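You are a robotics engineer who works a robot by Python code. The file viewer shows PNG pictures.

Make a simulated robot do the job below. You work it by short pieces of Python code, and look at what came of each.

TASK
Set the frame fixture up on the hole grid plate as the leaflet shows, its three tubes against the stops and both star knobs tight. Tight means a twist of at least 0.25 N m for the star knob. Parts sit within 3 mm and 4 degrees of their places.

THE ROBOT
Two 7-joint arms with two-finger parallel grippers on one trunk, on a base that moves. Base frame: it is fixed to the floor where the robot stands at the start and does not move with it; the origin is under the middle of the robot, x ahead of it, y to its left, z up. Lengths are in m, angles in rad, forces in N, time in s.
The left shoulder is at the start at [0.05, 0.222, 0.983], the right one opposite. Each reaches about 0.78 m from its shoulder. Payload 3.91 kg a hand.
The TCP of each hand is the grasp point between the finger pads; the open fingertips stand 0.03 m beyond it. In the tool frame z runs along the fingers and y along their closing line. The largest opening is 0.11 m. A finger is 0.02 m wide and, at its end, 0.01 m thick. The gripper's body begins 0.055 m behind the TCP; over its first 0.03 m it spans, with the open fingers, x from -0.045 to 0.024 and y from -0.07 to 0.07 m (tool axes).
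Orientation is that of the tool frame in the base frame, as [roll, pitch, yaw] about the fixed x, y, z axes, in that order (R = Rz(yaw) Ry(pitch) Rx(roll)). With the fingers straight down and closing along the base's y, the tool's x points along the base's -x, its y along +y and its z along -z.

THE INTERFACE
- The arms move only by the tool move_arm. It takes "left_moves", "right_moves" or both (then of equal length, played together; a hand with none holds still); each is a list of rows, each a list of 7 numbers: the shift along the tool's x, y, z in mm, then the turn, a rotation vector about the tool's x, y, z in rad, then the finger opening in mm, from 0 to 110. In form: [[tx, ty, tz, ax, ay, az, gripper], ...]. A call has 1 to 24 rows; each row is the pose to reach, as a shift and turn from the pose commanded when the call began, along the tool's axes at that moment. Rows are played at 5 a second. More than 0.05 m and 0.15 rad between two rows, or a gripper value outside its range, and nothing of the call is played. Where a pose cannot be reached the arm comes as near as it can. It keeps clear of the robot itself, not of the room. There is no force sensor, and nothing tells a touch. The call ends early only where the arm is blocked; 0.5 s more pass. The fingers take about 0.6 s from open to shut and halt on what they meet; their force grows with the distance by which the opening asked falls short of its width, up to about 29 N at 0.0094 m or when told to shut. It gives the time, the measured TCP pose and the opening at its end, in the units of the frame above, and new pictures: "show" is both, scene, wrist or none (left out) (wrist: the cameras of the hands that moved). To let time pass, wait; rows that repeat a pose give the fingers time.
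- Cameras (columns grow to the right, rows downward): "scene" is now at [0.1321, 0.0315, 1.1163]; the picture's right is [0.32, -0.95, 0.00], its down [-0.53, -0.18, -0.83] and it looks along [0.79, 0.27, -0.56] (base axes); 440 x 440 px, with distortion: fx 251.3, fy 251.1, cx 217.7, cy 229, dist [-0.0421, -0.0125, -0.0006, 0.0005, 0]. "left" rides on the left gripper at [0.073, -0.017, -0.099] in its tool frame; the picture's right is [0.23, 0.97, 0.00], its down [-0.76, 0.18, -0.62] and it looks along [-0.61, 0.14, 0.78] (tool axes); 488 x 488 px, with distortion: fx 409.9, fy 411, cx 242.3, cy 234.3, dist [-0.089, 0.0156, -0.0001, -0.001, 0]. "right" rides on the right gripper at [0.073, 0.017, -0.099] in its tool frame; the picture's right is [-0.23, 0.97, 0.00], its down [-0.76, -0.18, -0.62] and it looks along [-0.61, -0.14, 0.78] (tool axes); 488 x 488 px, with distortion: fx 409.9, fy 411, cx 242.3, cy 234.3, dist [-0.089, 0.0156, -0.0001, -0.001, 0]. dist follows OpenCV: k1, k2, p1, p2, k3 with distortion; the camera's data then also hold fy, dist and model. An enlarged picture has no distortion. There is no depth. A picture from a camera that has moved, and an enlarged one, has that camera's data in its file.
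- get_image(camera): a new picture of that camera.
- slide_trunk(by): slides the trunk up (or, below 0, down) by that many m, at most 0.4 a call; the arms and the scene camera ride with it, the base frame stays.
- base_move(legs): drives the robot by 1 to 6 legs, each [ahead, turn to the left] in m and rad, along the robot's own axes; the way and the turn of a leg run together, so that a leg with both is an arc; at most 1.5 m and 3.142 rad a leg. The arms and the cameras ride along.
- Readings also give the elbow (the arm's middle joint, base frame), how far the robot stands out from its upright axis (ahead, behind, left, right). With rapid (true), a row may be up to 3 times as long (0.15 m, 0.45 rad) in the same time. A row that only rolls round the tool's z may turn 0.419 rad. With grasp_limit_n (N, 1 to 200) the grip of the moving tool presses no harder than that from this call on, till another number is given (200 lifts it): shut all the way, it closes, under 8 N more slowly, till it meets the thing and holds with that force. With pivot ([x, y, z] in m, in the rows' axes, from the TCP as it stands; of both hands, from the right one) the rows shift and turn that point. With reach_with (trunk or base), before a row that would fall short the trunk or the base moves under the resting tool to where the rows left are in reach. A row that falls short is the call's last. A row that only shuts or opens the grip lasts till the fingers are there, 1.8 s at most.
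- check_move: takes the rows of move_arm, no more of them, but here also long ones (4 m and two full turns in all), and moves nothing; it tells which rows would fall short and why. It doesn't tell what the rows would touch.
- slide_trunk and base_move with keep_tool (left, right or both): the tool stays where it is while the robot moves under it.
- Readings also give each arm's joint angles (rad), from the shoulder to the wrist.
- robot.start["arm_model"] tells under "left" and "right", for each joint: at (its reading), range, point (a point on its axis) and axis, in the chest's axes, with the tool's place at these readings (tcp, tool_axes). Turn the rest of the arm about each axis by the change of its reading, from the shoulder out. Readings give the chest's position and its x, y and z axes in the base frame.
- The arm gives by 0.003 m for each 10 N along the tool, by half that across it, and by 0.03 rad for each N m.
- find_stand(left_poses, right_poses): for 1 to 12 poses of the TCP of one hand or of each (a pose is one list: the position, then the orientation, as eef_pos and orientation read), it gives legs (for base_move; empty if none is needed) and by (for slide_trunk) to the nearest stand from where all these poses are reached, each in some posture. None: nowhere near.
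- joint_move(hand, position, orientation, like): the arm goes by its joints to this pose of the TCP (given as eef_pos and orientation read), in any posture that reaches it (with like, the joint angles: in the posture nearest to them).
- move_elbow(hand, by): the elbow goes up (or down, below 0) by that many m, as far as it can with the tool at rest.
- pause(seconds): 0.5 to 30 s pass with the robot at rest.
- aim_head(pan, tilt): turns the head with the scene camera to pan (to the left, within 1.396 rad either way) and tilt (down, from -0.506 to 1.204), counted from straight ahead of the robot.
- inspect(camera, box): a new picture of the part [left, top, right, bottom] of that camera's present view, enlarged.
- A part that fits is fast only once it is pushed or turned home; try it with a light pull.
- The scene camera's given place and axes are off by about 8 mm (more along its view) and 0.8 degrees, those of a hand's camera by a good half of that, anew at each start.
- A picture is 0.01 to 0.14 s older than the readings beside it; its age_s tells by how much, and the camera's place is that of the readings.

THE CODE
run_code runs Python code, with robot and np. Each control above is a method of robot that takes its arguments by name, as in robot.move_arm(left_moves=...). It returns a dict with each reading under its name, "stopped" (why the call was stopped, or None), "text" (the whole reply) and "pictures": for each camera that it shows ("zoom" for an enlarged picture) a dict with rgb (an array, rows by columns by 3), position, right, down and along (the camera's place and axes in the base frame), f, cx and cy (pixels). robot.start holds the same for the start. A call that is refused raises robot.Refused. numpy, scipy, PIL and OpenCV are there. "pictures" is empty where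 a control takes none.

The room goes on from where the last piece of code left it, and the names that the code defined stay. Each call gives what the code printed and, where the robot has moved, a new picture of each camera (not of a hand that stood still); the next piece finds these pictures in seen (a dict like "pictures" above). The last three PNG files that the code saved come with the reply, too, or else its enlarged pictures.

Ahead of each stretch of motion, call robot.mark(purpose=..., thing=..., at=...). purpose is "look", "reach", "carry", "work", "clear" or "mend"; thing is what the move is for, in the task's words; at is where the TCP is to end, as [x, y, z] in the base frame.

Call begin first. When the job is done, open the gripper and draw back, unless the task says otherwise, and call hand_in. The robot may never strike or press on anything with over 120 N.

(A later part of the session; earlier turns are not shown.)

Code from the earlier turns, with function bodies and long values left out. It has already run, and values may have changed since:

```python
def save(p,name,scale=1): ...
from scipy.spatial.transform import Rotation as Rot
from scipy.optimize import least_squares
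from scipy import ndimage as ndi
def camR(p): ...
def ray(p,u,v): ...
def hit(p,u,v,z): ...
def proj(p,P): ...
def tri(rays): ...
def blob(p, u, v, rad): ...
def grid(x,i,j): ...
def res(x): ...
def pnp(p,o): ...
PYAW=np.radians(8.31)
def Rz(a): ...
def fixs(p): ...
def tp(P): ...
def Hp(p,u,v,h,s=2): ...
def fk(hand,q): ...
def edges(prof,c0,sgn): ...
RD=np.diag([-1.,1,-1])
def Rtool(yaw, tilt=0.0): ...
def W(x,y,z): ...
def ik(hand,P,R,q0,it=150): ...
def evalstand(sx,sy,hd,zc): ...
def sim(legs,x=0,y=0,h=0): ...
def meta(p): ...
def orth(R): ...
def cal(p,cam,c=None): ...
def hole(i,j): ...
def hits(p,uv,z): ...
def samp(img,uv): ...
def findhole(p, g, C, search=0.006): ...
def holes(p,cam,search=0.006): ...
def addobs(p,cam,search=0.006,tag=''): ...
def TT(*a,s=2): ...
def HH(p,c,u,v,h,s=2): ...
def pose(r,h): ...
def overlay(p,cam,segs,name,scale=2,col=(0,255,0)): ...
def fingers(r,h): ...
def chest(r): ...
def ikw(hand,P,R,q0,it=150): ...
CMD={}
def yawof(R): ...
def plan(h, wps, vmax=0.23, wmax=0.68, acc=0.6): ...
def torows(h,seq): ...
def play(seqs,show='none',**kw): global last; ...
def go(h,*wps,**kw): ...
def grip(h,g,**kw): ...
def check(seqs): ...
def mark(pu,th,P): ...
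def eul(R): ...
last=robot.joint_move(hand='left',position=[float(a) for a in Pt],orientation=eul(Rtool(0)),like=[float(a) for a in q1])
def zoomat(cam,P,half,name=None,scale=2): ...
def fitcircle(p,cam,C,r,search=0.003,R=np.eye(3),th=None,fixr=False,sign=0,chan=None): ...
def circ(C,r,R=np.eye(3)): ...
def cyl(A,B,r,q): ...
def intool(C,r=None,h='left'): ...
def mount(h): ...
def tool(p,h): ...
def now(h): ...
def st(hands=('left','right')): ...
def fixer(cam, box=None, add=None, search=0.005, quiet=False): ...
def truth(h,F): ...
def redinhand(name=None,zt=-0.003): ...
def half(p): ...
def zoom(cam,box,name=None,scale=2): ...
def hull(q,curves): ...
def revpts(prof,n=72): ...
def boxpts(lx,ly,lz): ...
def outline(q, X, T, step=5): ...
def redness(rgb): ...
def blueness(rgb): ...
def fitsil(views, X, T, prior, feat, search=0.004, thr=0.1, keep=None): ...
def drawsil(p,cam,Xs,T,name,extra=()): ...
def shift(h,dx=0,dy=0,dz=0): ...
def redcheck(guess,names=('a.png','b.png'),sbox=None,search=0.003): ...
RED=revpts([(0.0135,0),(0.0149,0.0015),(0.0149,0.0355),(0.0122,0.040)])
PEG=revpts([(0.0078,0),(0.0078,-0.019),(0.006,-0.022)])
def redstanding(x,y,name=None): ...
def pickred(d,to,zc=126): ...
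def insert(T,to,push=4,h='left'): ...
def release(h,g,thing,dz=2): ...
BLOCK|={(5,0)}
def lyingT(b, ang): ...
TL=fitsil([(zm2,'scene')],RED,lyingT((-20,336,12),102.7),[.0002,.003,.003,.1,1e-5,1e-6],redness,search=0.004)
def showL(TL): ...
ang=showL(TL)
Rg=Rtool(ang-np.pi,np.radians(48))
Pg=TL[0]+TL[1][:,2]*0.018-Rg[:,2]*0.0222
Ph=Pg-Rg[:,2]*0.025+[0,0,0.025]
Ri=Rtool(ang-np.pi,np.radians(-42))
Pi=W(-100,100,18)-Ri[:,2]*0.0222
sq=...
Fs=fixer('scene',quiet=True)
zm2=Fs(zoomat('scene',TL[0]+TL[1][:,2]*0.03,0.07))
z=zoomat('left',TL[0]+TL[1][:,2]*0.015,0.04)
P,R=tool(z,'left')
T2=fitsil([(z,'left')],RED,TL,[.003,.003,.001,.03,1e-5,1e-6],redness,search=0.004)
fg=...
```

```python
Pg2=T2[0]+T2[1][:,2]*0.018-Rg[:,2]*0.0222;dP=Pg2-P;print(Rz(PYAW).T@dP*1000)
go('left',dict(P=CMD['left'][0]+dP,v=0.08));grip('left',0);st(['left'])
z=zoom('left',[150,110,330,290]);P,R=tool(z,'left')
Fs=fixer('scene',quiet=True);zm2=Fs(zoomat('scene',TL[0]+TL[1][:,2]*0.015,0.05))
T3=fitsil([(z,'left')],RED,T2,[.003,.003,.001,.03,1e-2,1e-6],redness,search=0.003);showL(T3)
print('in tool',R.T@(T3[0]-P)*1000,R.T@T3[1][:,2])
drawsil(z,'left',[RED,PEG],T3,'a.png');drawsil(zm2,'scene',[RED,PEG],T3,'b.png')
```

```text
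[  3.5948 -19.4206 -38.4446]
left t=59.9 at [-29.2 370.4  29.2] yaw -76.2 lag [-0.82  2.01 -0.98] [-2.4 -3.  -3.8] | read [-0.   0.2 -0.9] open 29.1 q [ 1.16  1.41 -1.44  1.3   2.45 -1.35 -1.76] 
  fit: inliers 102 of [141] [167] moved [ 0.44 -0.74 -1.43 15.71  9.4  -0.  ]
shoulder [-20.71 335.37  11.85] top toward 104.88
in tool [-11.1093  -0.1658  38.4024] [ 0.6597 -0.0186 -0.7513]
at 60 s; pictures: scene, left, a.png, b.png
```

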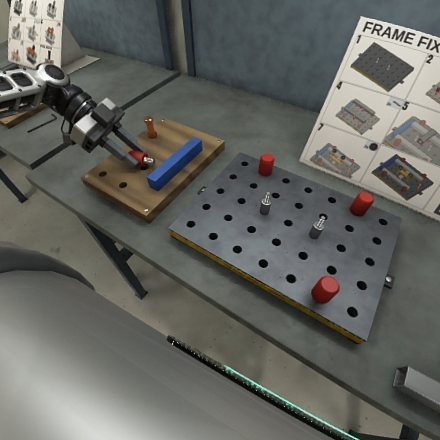

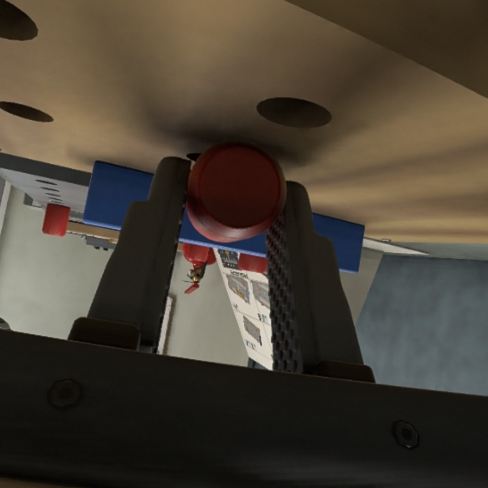

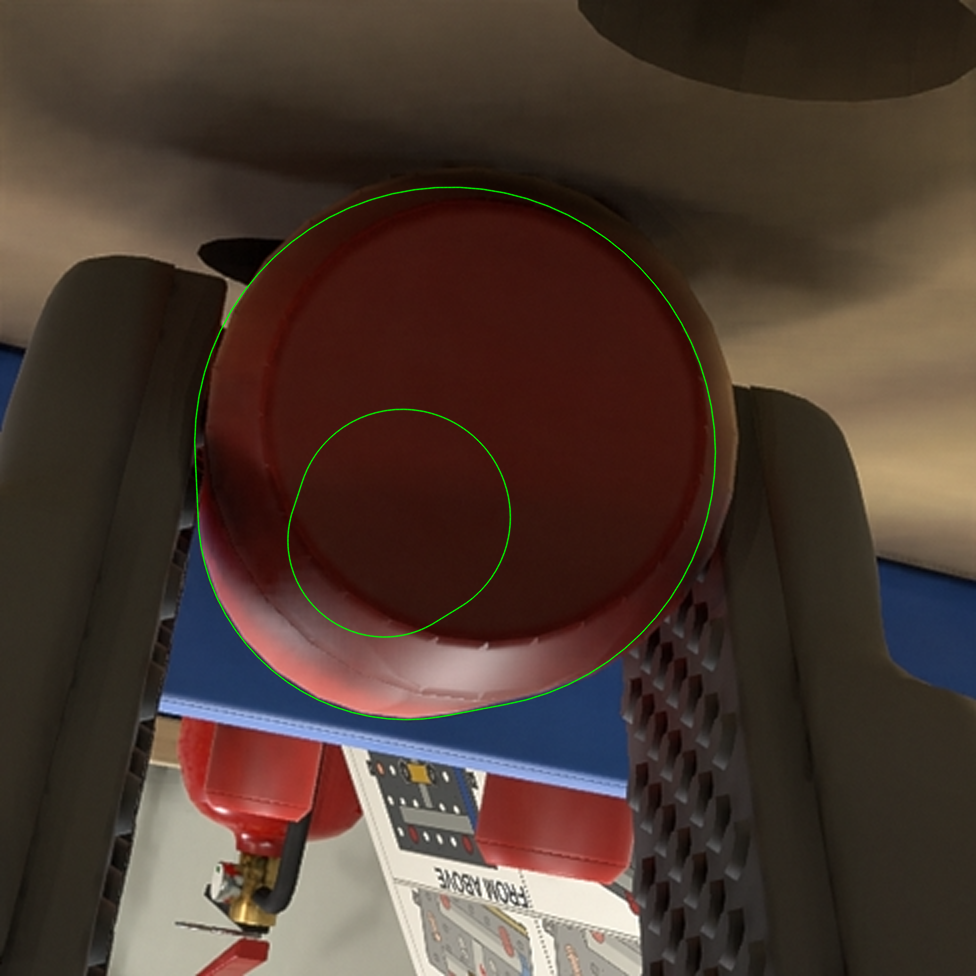

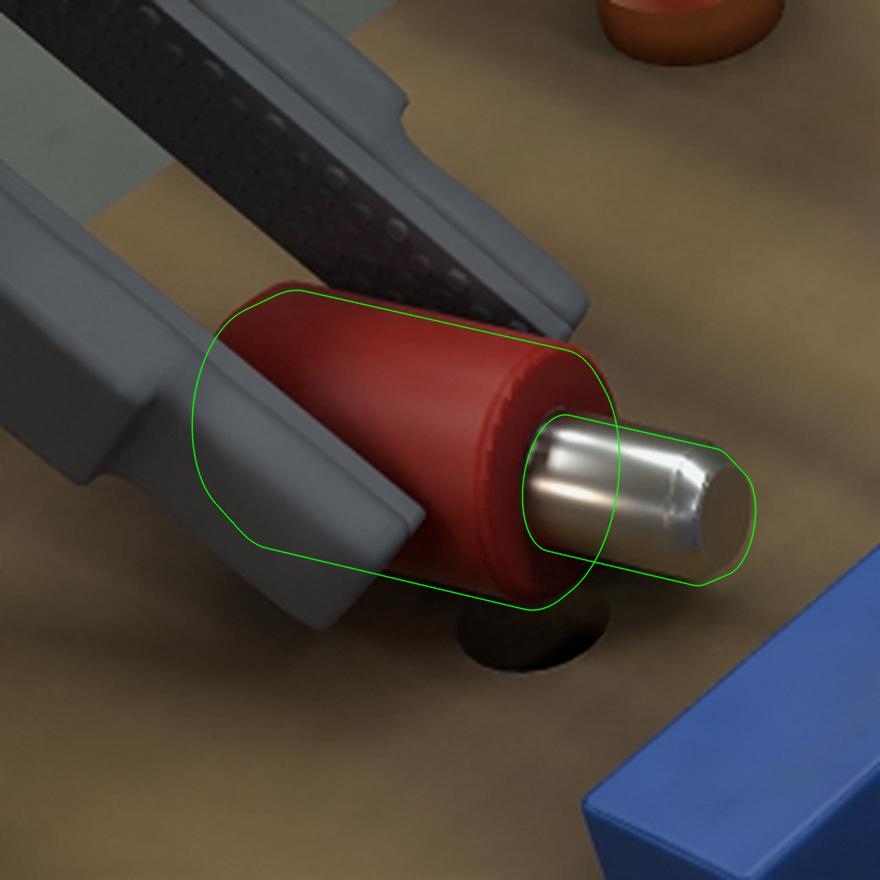

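```python
g_t=np.array([-0.0111,-0.0002,0.0384])
Ri=Rtool(ang-np.pi,np.radians(-42));Pi=W(-100,98.5,38)-Ri@g_t
mark('mend','fallen red stop',Pi-[0,0,0.038])
go('left',dict(P=shift('left',dz=15),v=0.06),dict(P=shift('left',dz=80),b=0.03),dict(P=Pi+[0,0,0.05],R=Ri,b=0.025),dict(P=Pi),vmax=0.18,wmax=0.6,acc=0.4);st(['left'])
F=fixer('left',add='tilted');P,R=truth('left',F);Fs=fixer('scene')
z=F(zoom('left',[150,110,330,290]));zsc=Fs(zoomat('scene',P+R@g_t,0.05))
T=fitsil([(z,'left'),(zsc,'scene')],RED,(P+R@g_t,Rz(ang+PYAW)),[.003,.003,.003,.01,.04,1e-6],redness,search=0.003)
print('bottom',(tp(T[0])*1000).round(2),'axis',(Rz(PYAW).T@T[1][:,2]).round(3),'in tool',(R.T@(T[0]-P)*1000).round(2))
drawsil(z,'left',[RED,PEG],T,'a.png');drawsil(zsc,'scene',[RED,PEG],T,'b.png',[circ(W(-100,100,0),0.008)])
```

```text
left t=64.2 at [-95.3  83.8  73. ] yaw -76.0 lag [ 0.23  2.17 -1.  ] [-0.4 -1.7 -0.5] | read [-0.6 -0.7 -0.7] open 29.1 q [ 1.92  0.22 -2.09  1.98  1.89 -1.77  0.18] 
left holes 5 e [-0.84  0.53  0.44 -0.18 -0.65  0.33]
left true [-95.9   82.97  72.36] yaw -76.01 lag [-0.32  1.34 -1.6 ] [-0.8 -1.1 -0.8]
scene holes 18 e [ 0.11  0.02 -0.23 -0.07 -0.    0.14]
  fit: inliers 196 of [165, 62] [173, 117] moved [ 0.02  0.16  3.38 -0.75 -6.58 -0.  ]
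bottom [-100.43   99.79   39.75] axis [ 0.001 -0.007  1.   ] in tool [-8.83 -0.36 35.9 ]
at 64 s; pictures: scene, left, a.png, b.png
```

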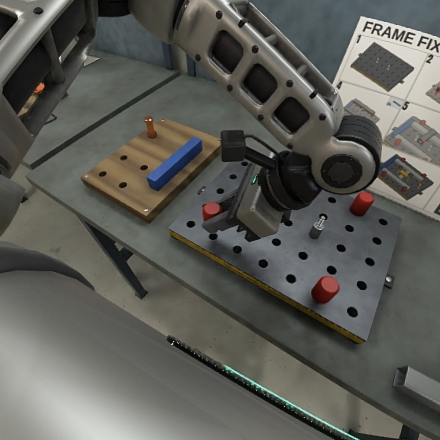

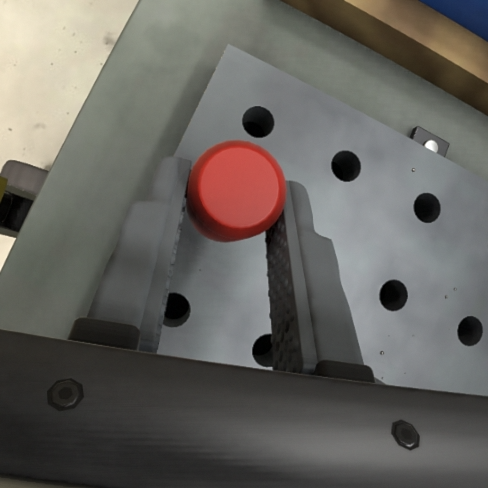

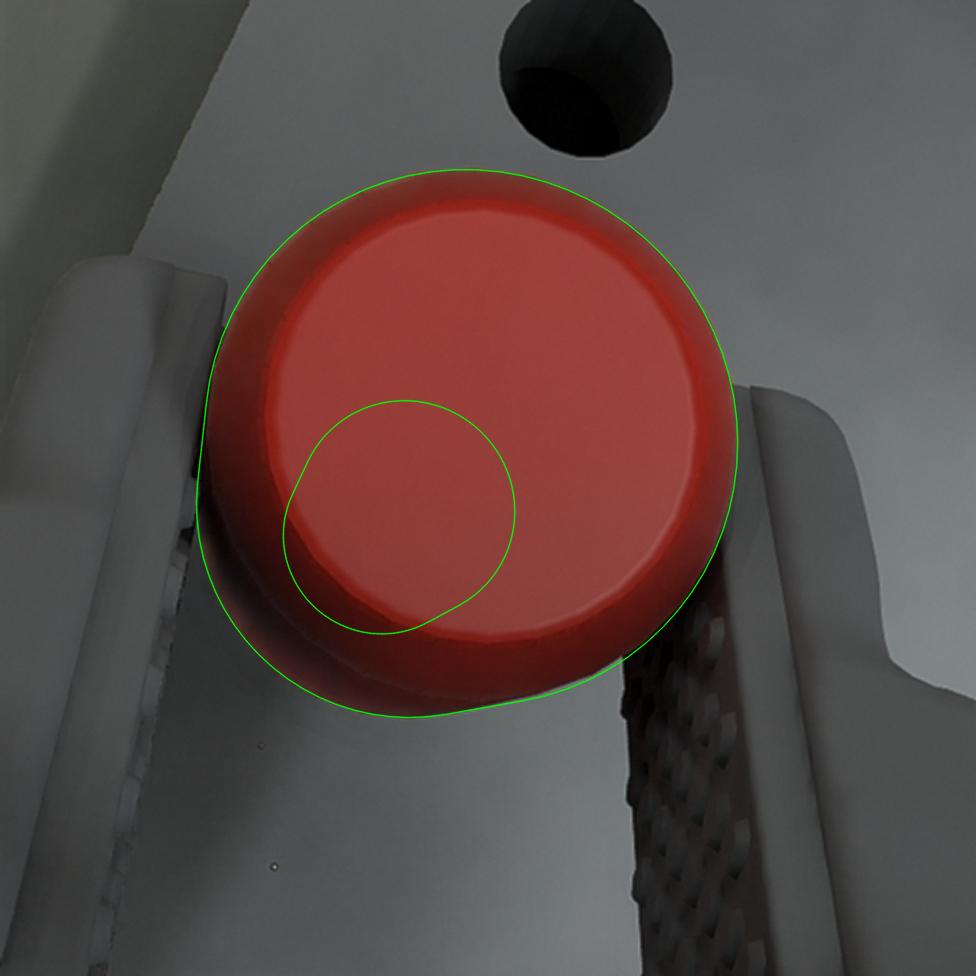

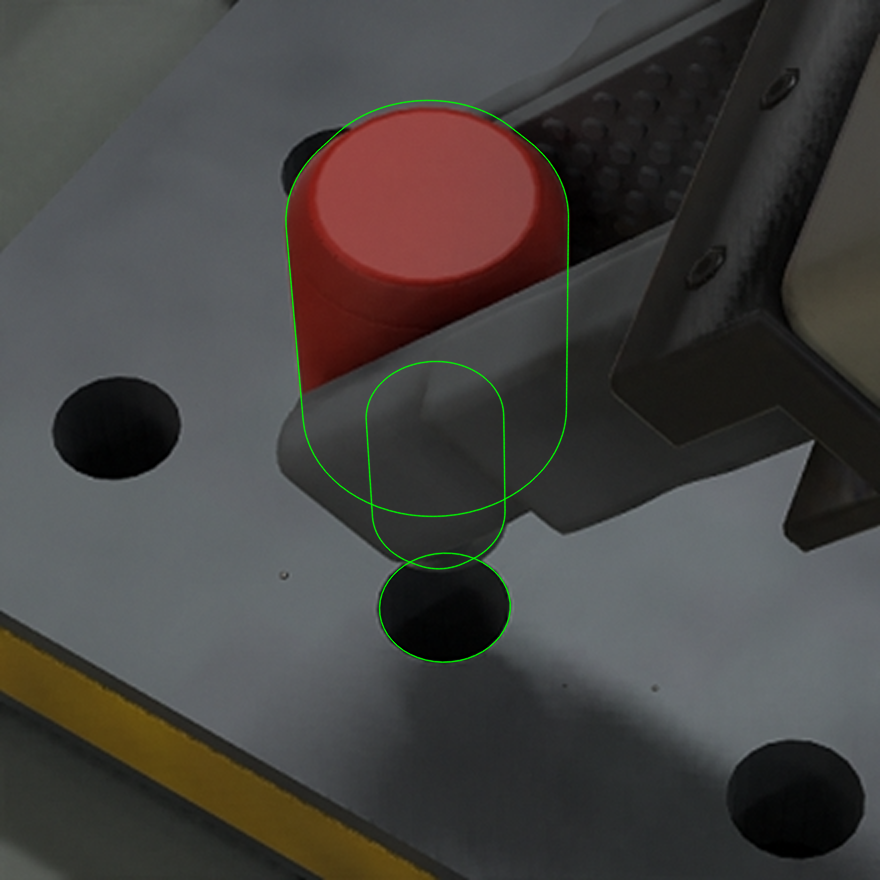

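```python
Pe=P+[0,0,-0.0425]
g3=np.stack(np.meshgrid(np.linspace(-.045,.024,24),np.linspace(-.07,.07,48),np.linspace(-.085,-.055,11)),-1).reshape(-1,3)
Bp=np.array([tp(x) for x in Pe+g3@R.T])*1000
low=Bp[Bp[:,2]<53];print('body lowest',Bp[:,2].min(),'nearest to stud axis',np.hypot(low[:,0],low[:,1]-50).min())
assert np.hypot(low[:,0],low[:,1]-50).min()>10
insert((W(-100.3,99.8,38.8),None),(-100,100),push=4)
F=fixer('left');P,R=truth('left',F);Fs=fixer('scene')
z=F(zoom('left',[150,110,330,290]));zsc=Fs(zoomat('scene',W(-100,100,20),0.05))
T=fitsil([(z,'left'),(zsc,'scene')],RED,(W(-100,100,0),Rz(ang+PYAW)),[.003,.003,.003,.01,.04,1e-6],redness,search=0.003)
print('bottom',(tp(T[0])*1000).round(2),'axis',(Rz(PYAW).T@T[1][:,2]).round(3),'in tool',(R.T@(T[0]-P)*1000).round(2))
drawsil(zsc,'scene',[RED],(W(-100,100,0),Rz(0)),'b.png')
```

```text
body lowest 40.63649520093304 nearest to stud axis 15.201494315403234
left holes 4 e [-0.43 -0.58 -0.52  0.27  0.05 -0.57]
left true [-96.06  83.2   33.82] yaw -76.14 lag [-0.78  1.37  2.65] [ 3.9 -2.8 -3. ]
scene holes 14 e [ 0.08  0.04 -0.2  -0.02 -0.04  0.09]
  fit: inliers 200 of [163, 62] [173, 110] moved [ 0.24  0.49  0.83  0.53 -4.38 -0.  ]
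bottom [-100.53  100.11    0.83] axis [ 0.002 -0.004  1.   ] in tool [-9.18 -0.41 36.19]
at 66 s; pictures: scene, left, b.png
```

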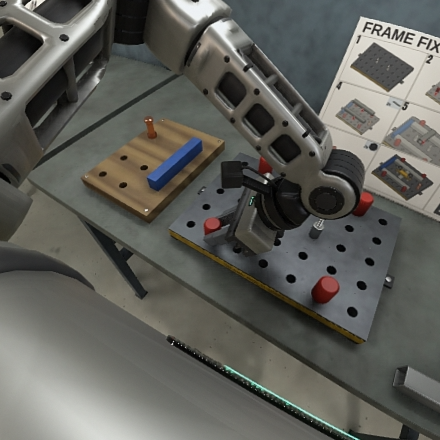

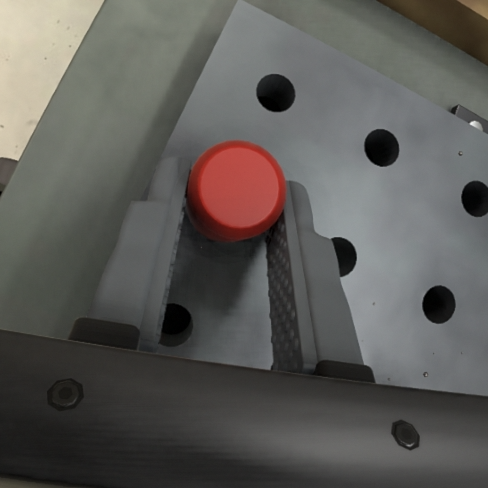

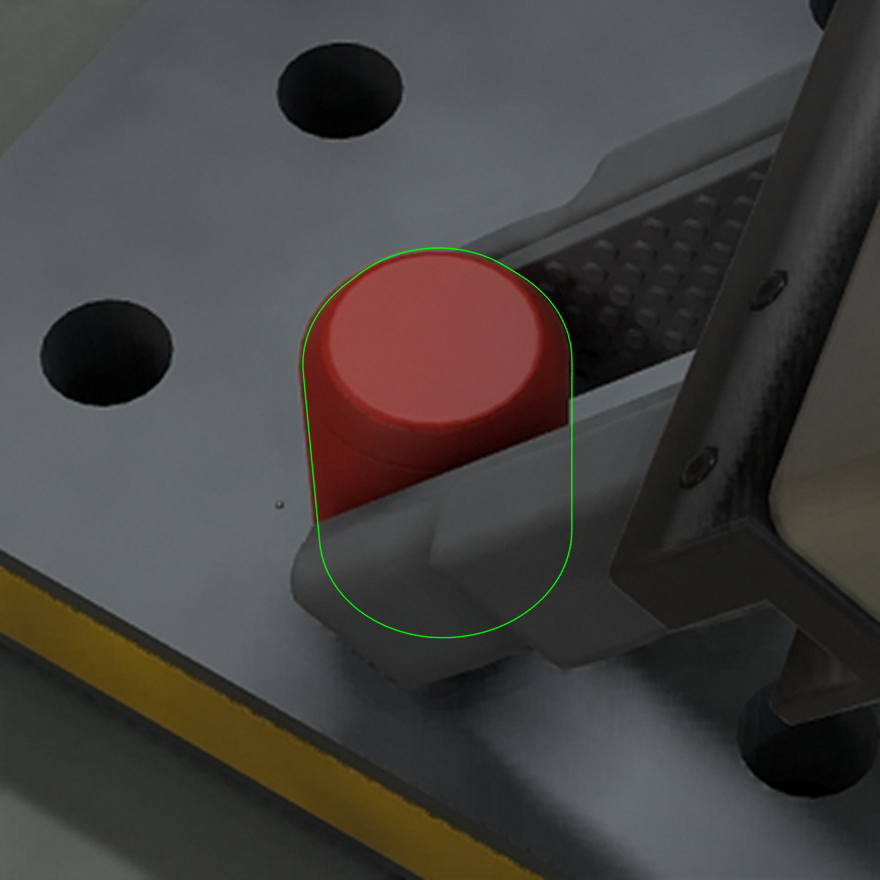

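```python
BLOCK|={(1,0)}
release('left',48,'red stop')
mark('reach','copper pin',W(70,400,45))
go('left',dict(P=shift('left',dz=70),b=0.025),dict(P=W(70,398.8,118),R=Rtool(0),b=0.02,g=42),dict(P=W(70,398.8,95)));st(['left'])
Fs=fixer('scene',add='cu');zsc=Fs(zoomat('scene',W(70,400,25),0.04));z=zoomat('left',W(70,400,25),0.03)
def prof(q,T,pr): 
    return [circ(T[0]+T[1][:,2]*h,r,T[1]) for r,h in pr]
CU=[(0.011,0),(0.011,0.007),(0.007,0.007),(0.0095,0.040),(0.0095,0.045),(0.007,0.048)]
for p_,cm,nm in((z,'left','a.png'),(zsc,'scene','b.png')): overlay(p_,cm,prof(None,(W(70,400,-3),np.eye(3)),CU),nm)
zoom('scene',[262,10,400,130],'c.png')
```

```text
left t=69.6 at [ 68.2 399.9  93.2] yaw 0.0 lag [-1.82  1.13 -1.82] [-1.3  0.9  0.6] | read [-2.9 -0.4  0.4] open 42.1 q [ 1.94  0.98 -2.12  1.17  1.85 -1.43  0.03] 
scene holes 28 e [ 0.    0.02 -0.16 -0.08 -0.01 -0.02]
at 70 s; pictures: scene, left, a.png, b.png, c.png
```

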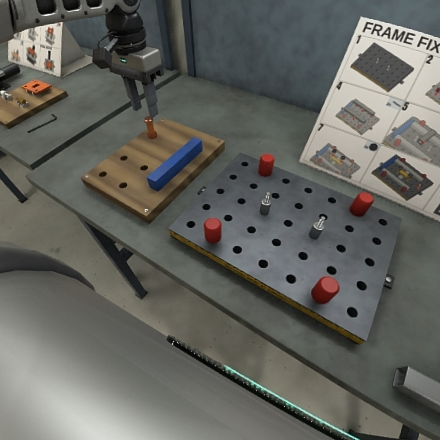

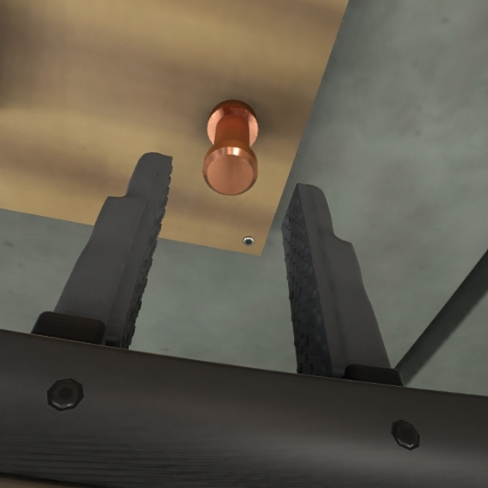

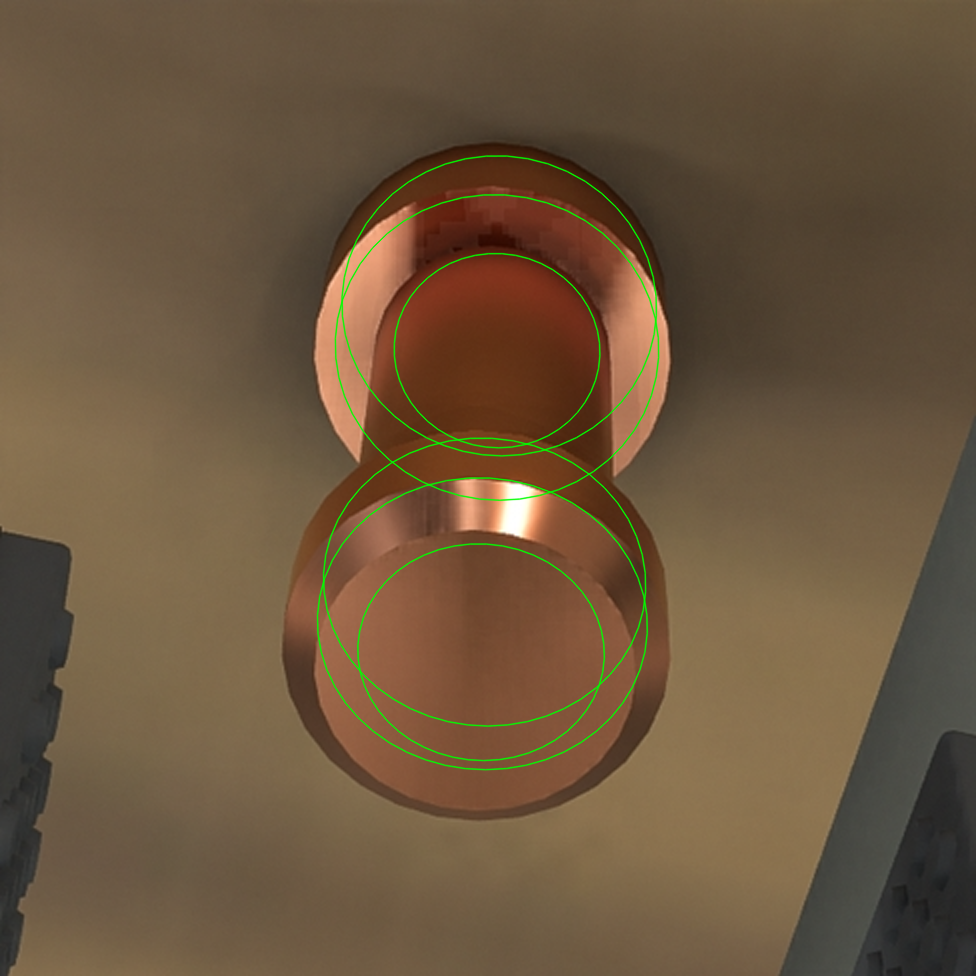

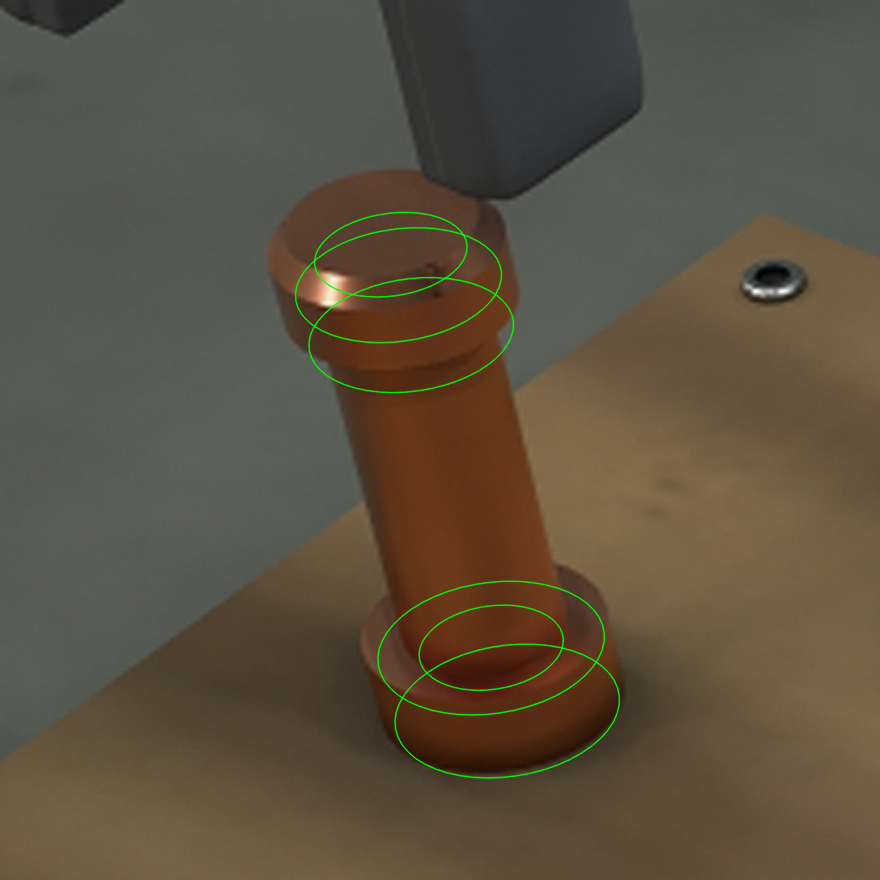

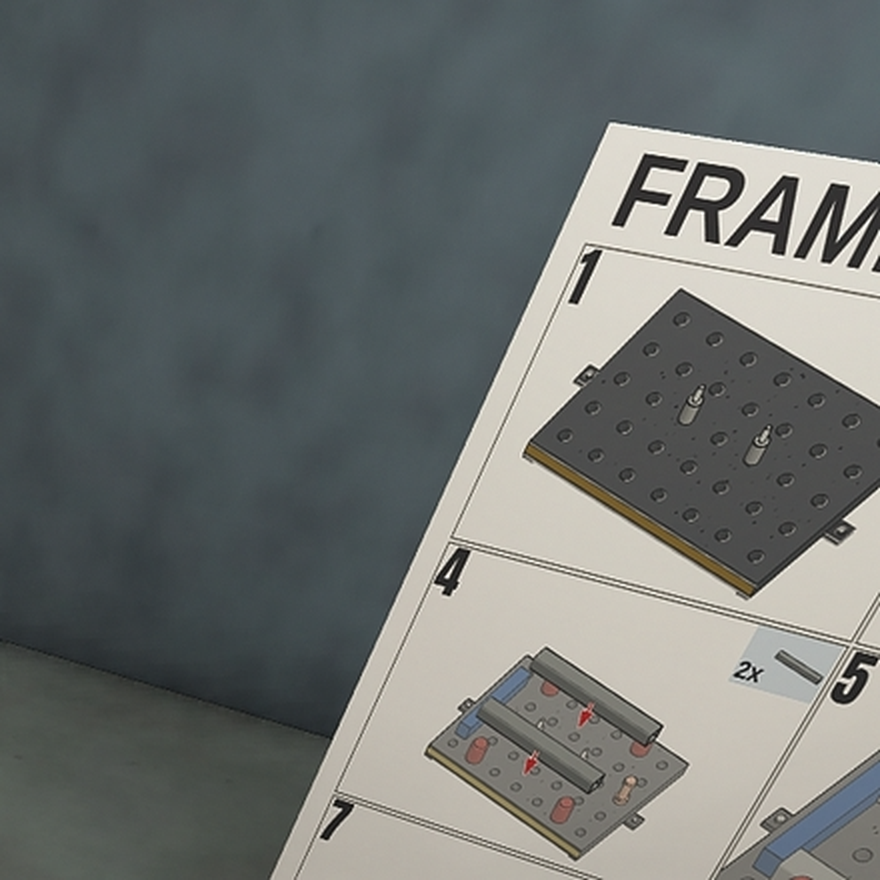

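```python
def arc(r,h,a0=0,a1=360,n=None,c=(0,0)):
    th=np.radians(np.arange(a0,a1+0.01,4.));return np.c_[c[0]+r*np.cos(th),c[1]+r*np.sin(th),h+0*th]
def line(a,b,step=0.001):
    a,b=np.array(a,float),np.array(b,float);n=max(3,int(np.linalg.norm(b-a)/step));return a+(b-a)*np.linspace(0.03,0.97,n)[:,None]
def fitcurves(views,T,prior,search=0.002,thr=1.0,quiet=False):
    # views: (picture,cam,[curves in model frame])
    T0=T;x=np.zeros(6);prior=np.array(prior,float)
    mk=lambda x:(T0[0]+T0[1]@x[:3],T0[1]@Rot.from_rotvec(x[3:]).as_matrix())
    V=[]
    for p,c,cs in views:
        img=ndi.gaussian_filter(np.sqrt(np.asarray(p['rgb']).astype(float)+4)*16,(0.8,0.8,0))
        V.append((cal(p,c),img,np.vstack(cs),np.vstack([np.gradient(a,axis=0) for a in cs])))
    for it,s in enumerate((search,search*0.6,min(search*0.5,0.0008),min(search*0.4,0.0005))):
        D=[];T=mk(x)
        for q,img,M,Tg in V:
            Wp=M@T[1].T+T[0];uv=proj(q,Wp);d=proj(q,Wp+Tg@T[1].T*0.01)-uv;Nn=np.c_[d[:,1],-d[:,0]]/np.linalg.norm(d,axis=1)[:,None]
            mm=((Wp-q['position'])@q['along']).mean()/q['f'];h=max(s/mm,2.5);ts=np.arange(-h,h+0.01,0.25)
            pr=np.stack([samp(img[...,k],uv[:,None]+Nn[:,None]*ts[None,:,None]) for k in range(3)],-1)
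            G=np.linalg.norm(np.gradient(pr,axis=1),axis=2)*4;ok=~np.isnan(G).any(1);G=np.nan_to_num(G);k=G.argmax(1)
            ok&=(k>0)&(k<len(ts)-1)&(G.max(1)>thr)
            D.append((q,M[ok],Nn[ok],(uv+Nn*ts[k][:,None])[ok],mm,len(M)))
        def res(x):
            T=mk(x);return np.concatenate([((proj(q,M@T[1].T+T[0])-E)*Nn).sum(1)*mm/0.00012 for q,M,Nn,E,mm,_ in D if len(M)])
        rho=lambda r:np.sign(r)*np.sqrt(sc**2*np.log1p((r/sc)**2))
        sc=(6,3,1.5,1)[it];x=least_squares(lambda x:np.r_[rho(res(x))*0.5,x/prior],x,x_scale=0.001).x
    if not quiet: print('  fit: inliers',int((np.abs(res(x))<2).sum()),'of',[d[5] for d in D],'moved',(x*1000).round(2))
    return mk(x)
def drawc(p,cam,cs,T,name,extra=()): overlay(p,cam,[c@T[1].T+T[0] for c in cs]+list(extra),name)
def showT(T,P=None,R=None):
    e=Rot.from_matrix(Rz(PYAW).T@T[1]).as_euler('xyz',degrees=True);print('at',(tp(T[0])*1000).round(2),'rpy',e.round(2),*(['in tool',(R.T@(T[0]-P)*1000).round(2)] if P is not None else []))
CUh=[arc(0.009,0.05),arc(0.012,0,115,245),arc(0.012,0.008,70,290),arc(0.011,0.048,100,260)]
CUs=[arc(0.009,0.05),arc(0.012,0,150,320),arc(0.012,0.008,130,340),arc(0.011,0.042,150,320)]
P,R=tool(z,'left')
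T=fitcurves([(z,'left',CUh)],(W(70,400,-3),Rz(PYAW)),[.003,.003,.001,1e-5,1e-5,1e-6]);showT(T,P,R);drawc(z,'left',CUh,T,'a.png')
d=Rz(PYAW).T@(T[0]-P)*1000;print(d)
```

```text
fit: inliers 203 of [221] moved [ 0.13 -0.26  0.13 -0.   -0.   -0.  ]
at [ 70.13 399.74  -2.87] rpy [-0. -0. -0.] in tool [-2.03 -0.07 96.04]
[  1.9483  -0.1889 -96.0433]
at 70 s; pictures: a.png
```

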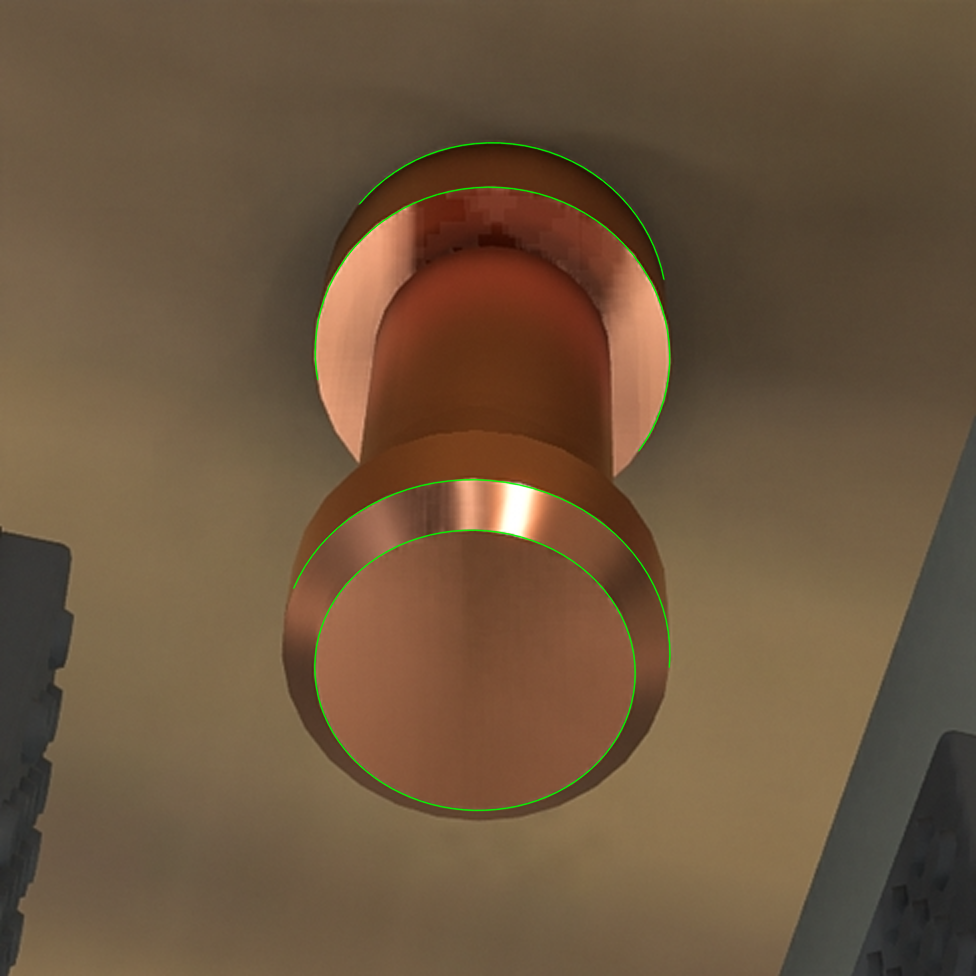

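```python
go('left',dict(P=shift('left',d[0]-0.3,d[1],d[2]+48),v=0.12))
grip('left',0);print('opening',last['left_opening']);assert 0.019<last['left_opening']<0.0235
mark('carry','copper pin',W(0,-150,48))
p0=tp(CMD['left'][0])*1000
go('left',dict(P=shift('left',dz=29),v=0.035),dict(P=W(p0[0],p0[1],136),b=0.025),dict(P=W(-0.2,-151.6,136),b=0.03),dict(P=W(-0.2,-151.6,85)),vmax=0.2,acc=0.4);st(['left'])
def cucheck():
    F=fixer('left');P,R=truth('left',F);Fs=fixer('scene',quiet=True)
    z=F(zoom('left',[160,100,305,275]));zsc=Fs(zoomat('scene',P+[0,0,-0.04],0.05))
    T=fitcurves([(z,'left',CUh)],(P+R@[0,0,0.048],R@RD.T),[.003,.002,.001,.01,.03,1e-6],search=0.002);showT(T,P,R)
    drawc(z,'left',CUh,T,'a.png');drawsil(zsc,'scene',[PEG],T,'b.png',[c@T[1].T+T[0] for c in CUh]);return T
T=cucheck()
```

```text
opening 0.0215
left t=76.2 at [  -0.5 -150.6   82.4] yaw -0.1 lag [-0.31  1.05 -2.62] [-0.2 -1.6 -1.3] | read [-0.1 -0.2 -1.2] open 21.4 q [ 1.92 -0.1  -1.94  1.44  2.   -1.25  1.32] 
left holes 8 e [ 0.1   1.01 -0.95  0.22 -0.29  0.74]
left true [  -0.36 -150.45   83.73] yaw -0.12 lag [-0.16  1.15 -1.27] [ 0.  -1.3 -2.1]
  fit: inliers 195 of [221] moved [-0.16 -0.09  0.41  2.99 -0.01 -0.  ]
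at [  -0.46 -150.54   36.14] rpy [ 0.17 -0.07 -0.12] in tool [ 0.16 -0.09 47.59]
at 76 s; pictures: scene, left, a.png, b.png
```

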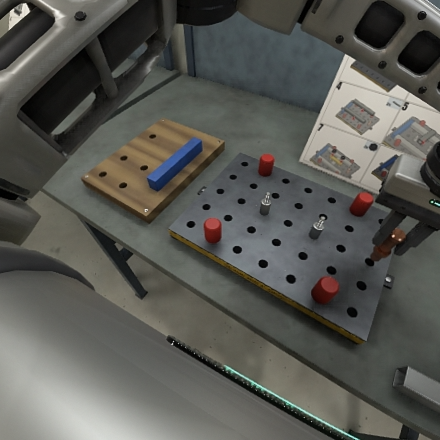

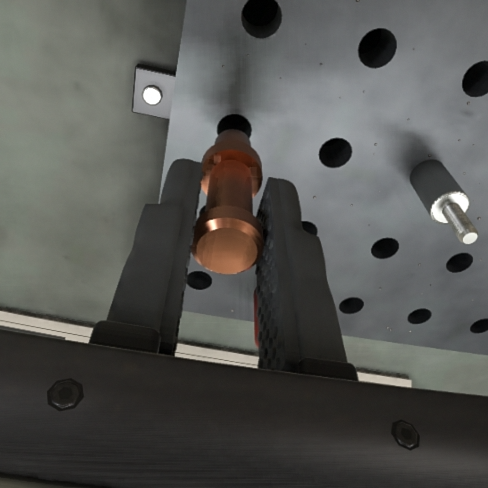

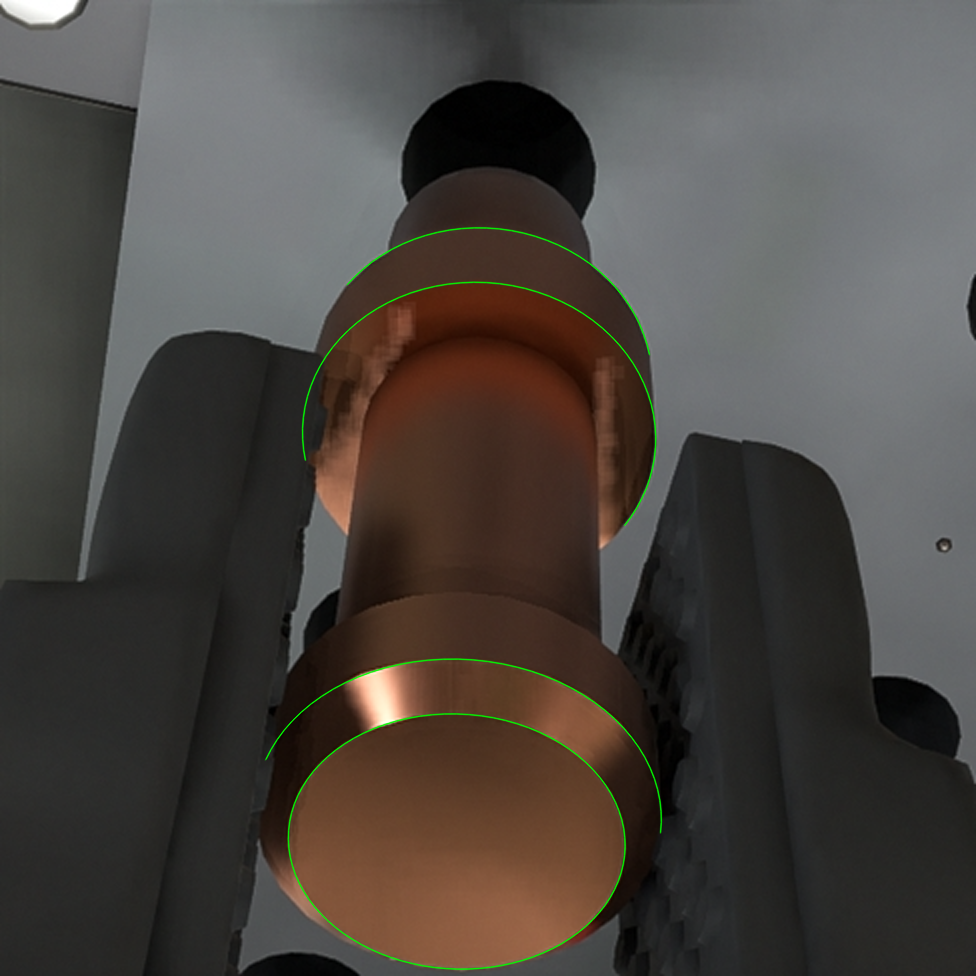

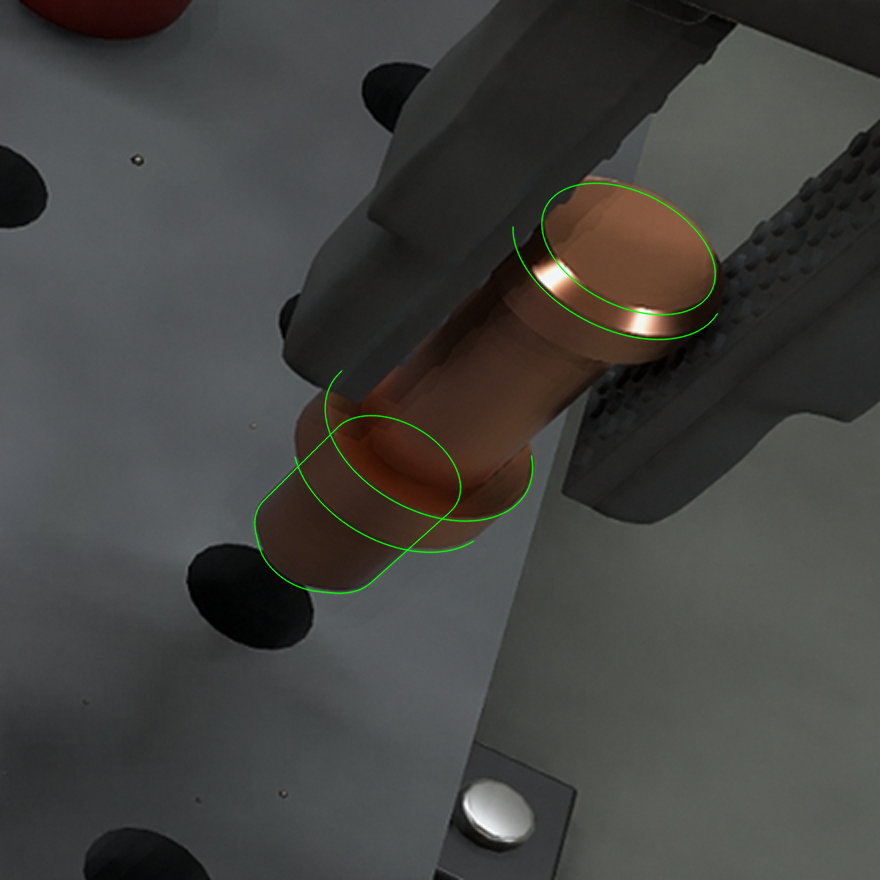

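```python
insert(T,(0,-150),push=3.5)
T=cucheck()
```

```text
left holes 6 e [-0.44  1.06  0.04  0.13 -0.41  0.21]
left true [   0.64 -149.85   47.22] yaw -0.09 lag [0.38 1.21 1.86] [-1.5 -2.1 -1.6]
  fit: inliers 194 of [221] moved [-0.3  -0.11  0.46  2.71  2.26  0.  ]
at [   0.44 -150.02   -0.31] rpy [ 0.07  0.01 -0.09] in tool [ 0.3  -0.11 47.54]
at 78 s; pictures: scene, left, a.png, b.png
```

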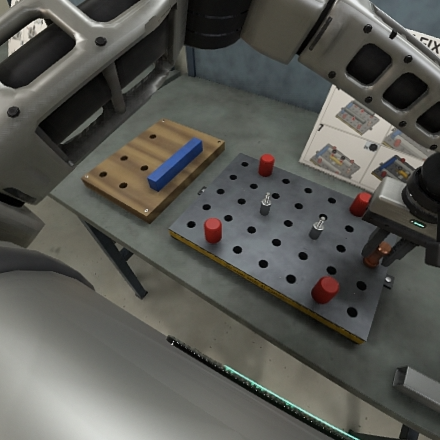

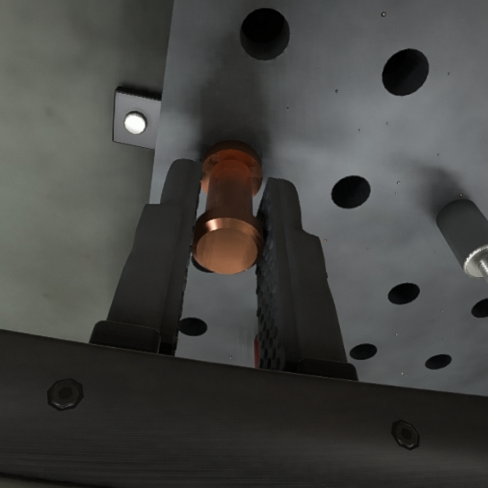

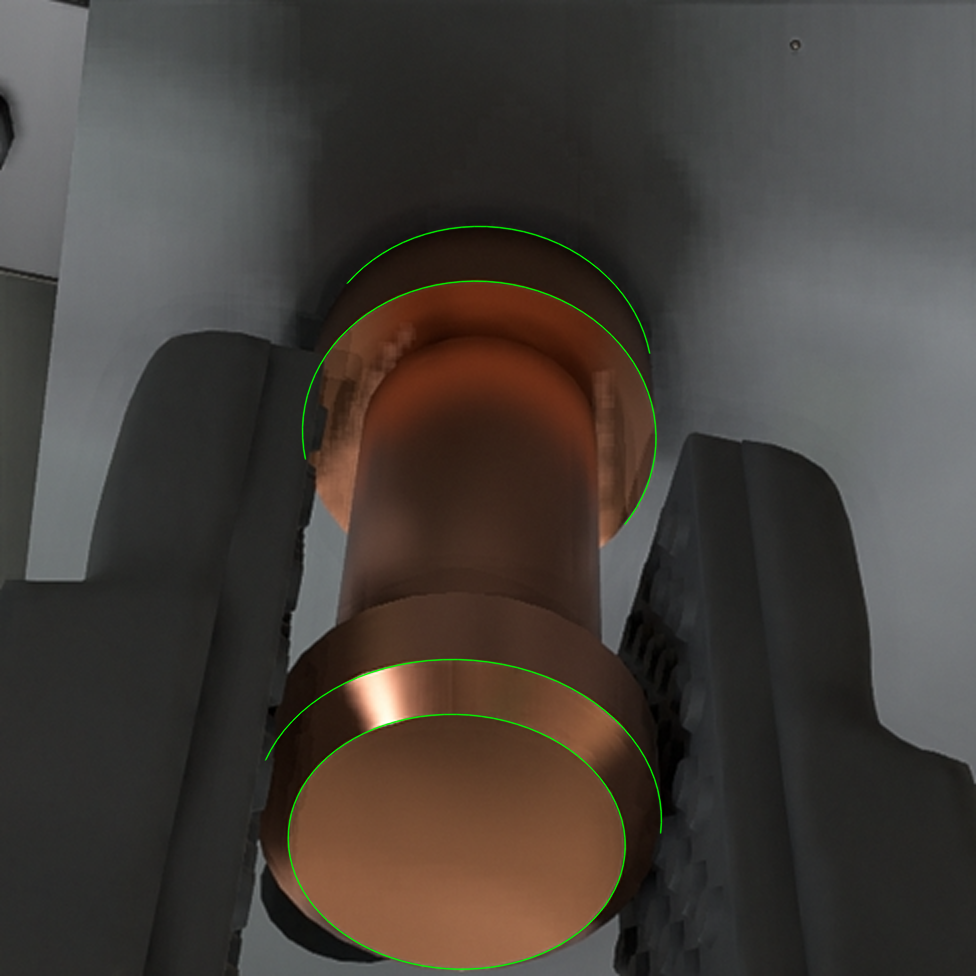

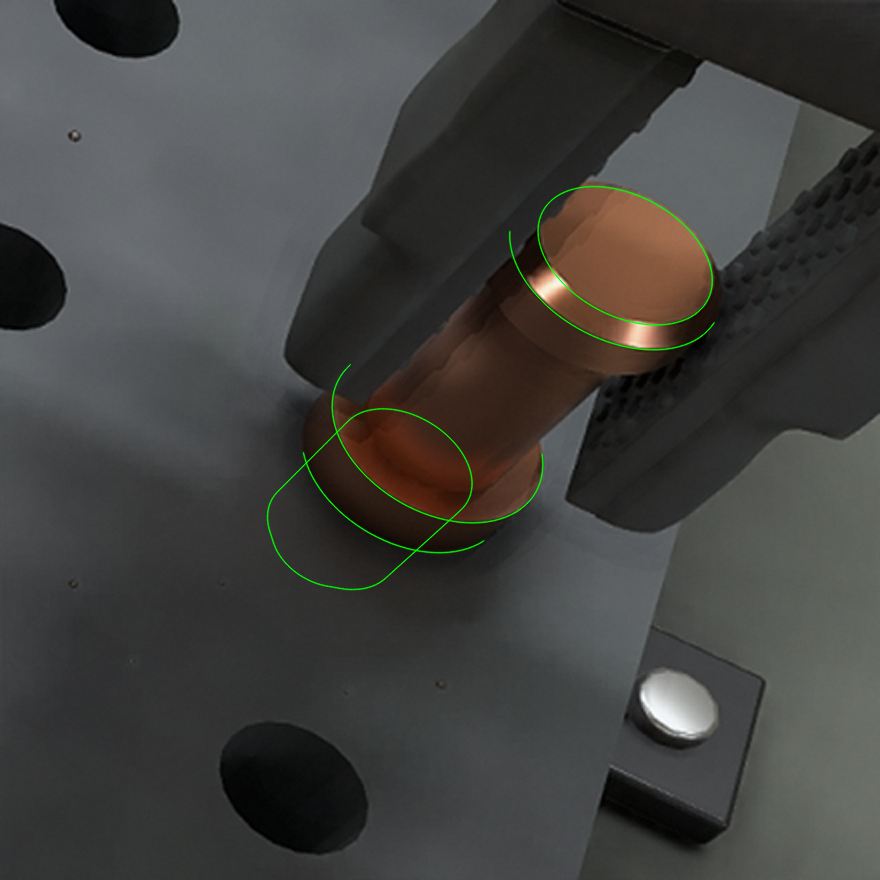

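```python
BLOCK|={(6,2)}
release('left',44,'copper pin')
mark('reach','blue bar',W(10,270,33))
go('left',dict(P=shift('left',dz=62),b=0.02),dict(P=W(10.5,269,108),b=0.025),dict(P=W(10.5,269,80)));st(['left'])
Fs=fixer('scene',quiet=True);zsc=Fs(zoomat('scene',W(10,270,10),0.085))
F=fixer('left');z=F(zoom('left',[80,0,400,350]));P,R=truth('left',F)
BLUE=boxpts([-.08,.08],[-.012,.012],[0,0.028])
T=fitsil([(zsc,'scene'),(z,'left')],BLUE,(W(10,270,-3),Rz(PYAW)),[.003,.003,.0005,1e-5,1e-5,.02],blueness,search=0.003);showT(T,P,R)
drawsil(z,'left',[BLUE],T,'a.png');drawsil(zsc,'scene',[BLUE],T,'b.png')
```

```text
left t=81.2 at [ 10.5 270.3  79.7] yaw -0.0 lag [-0.    1.33 -0.33] [-2.1 -1.9 -0.4] | read [0.7 0.8 1. ] open 44.5 q [ 2.03  1.06 -2.14  1.77  1.76 -1.37  0.54] 
left holes 0 e [0. 0. 0. 0. 0. 0.]
left true [ 10.5  270.33  79.67] yaw -0.02 lag [-0.    1.33 -0.33] [-2.1 -1.9 -0.4]
  fit: inliers 207 of [157, 190] [183, 250] moved [-0.38 -0.73  3.14  0.    0.    1.86]
at [  9.62 269.27   0.14] rpy [0.   0.   0.11] in tool [ 1.03 -0.89 79.53]
at 81 s; pictures: scene, left, a.png, b.png
```

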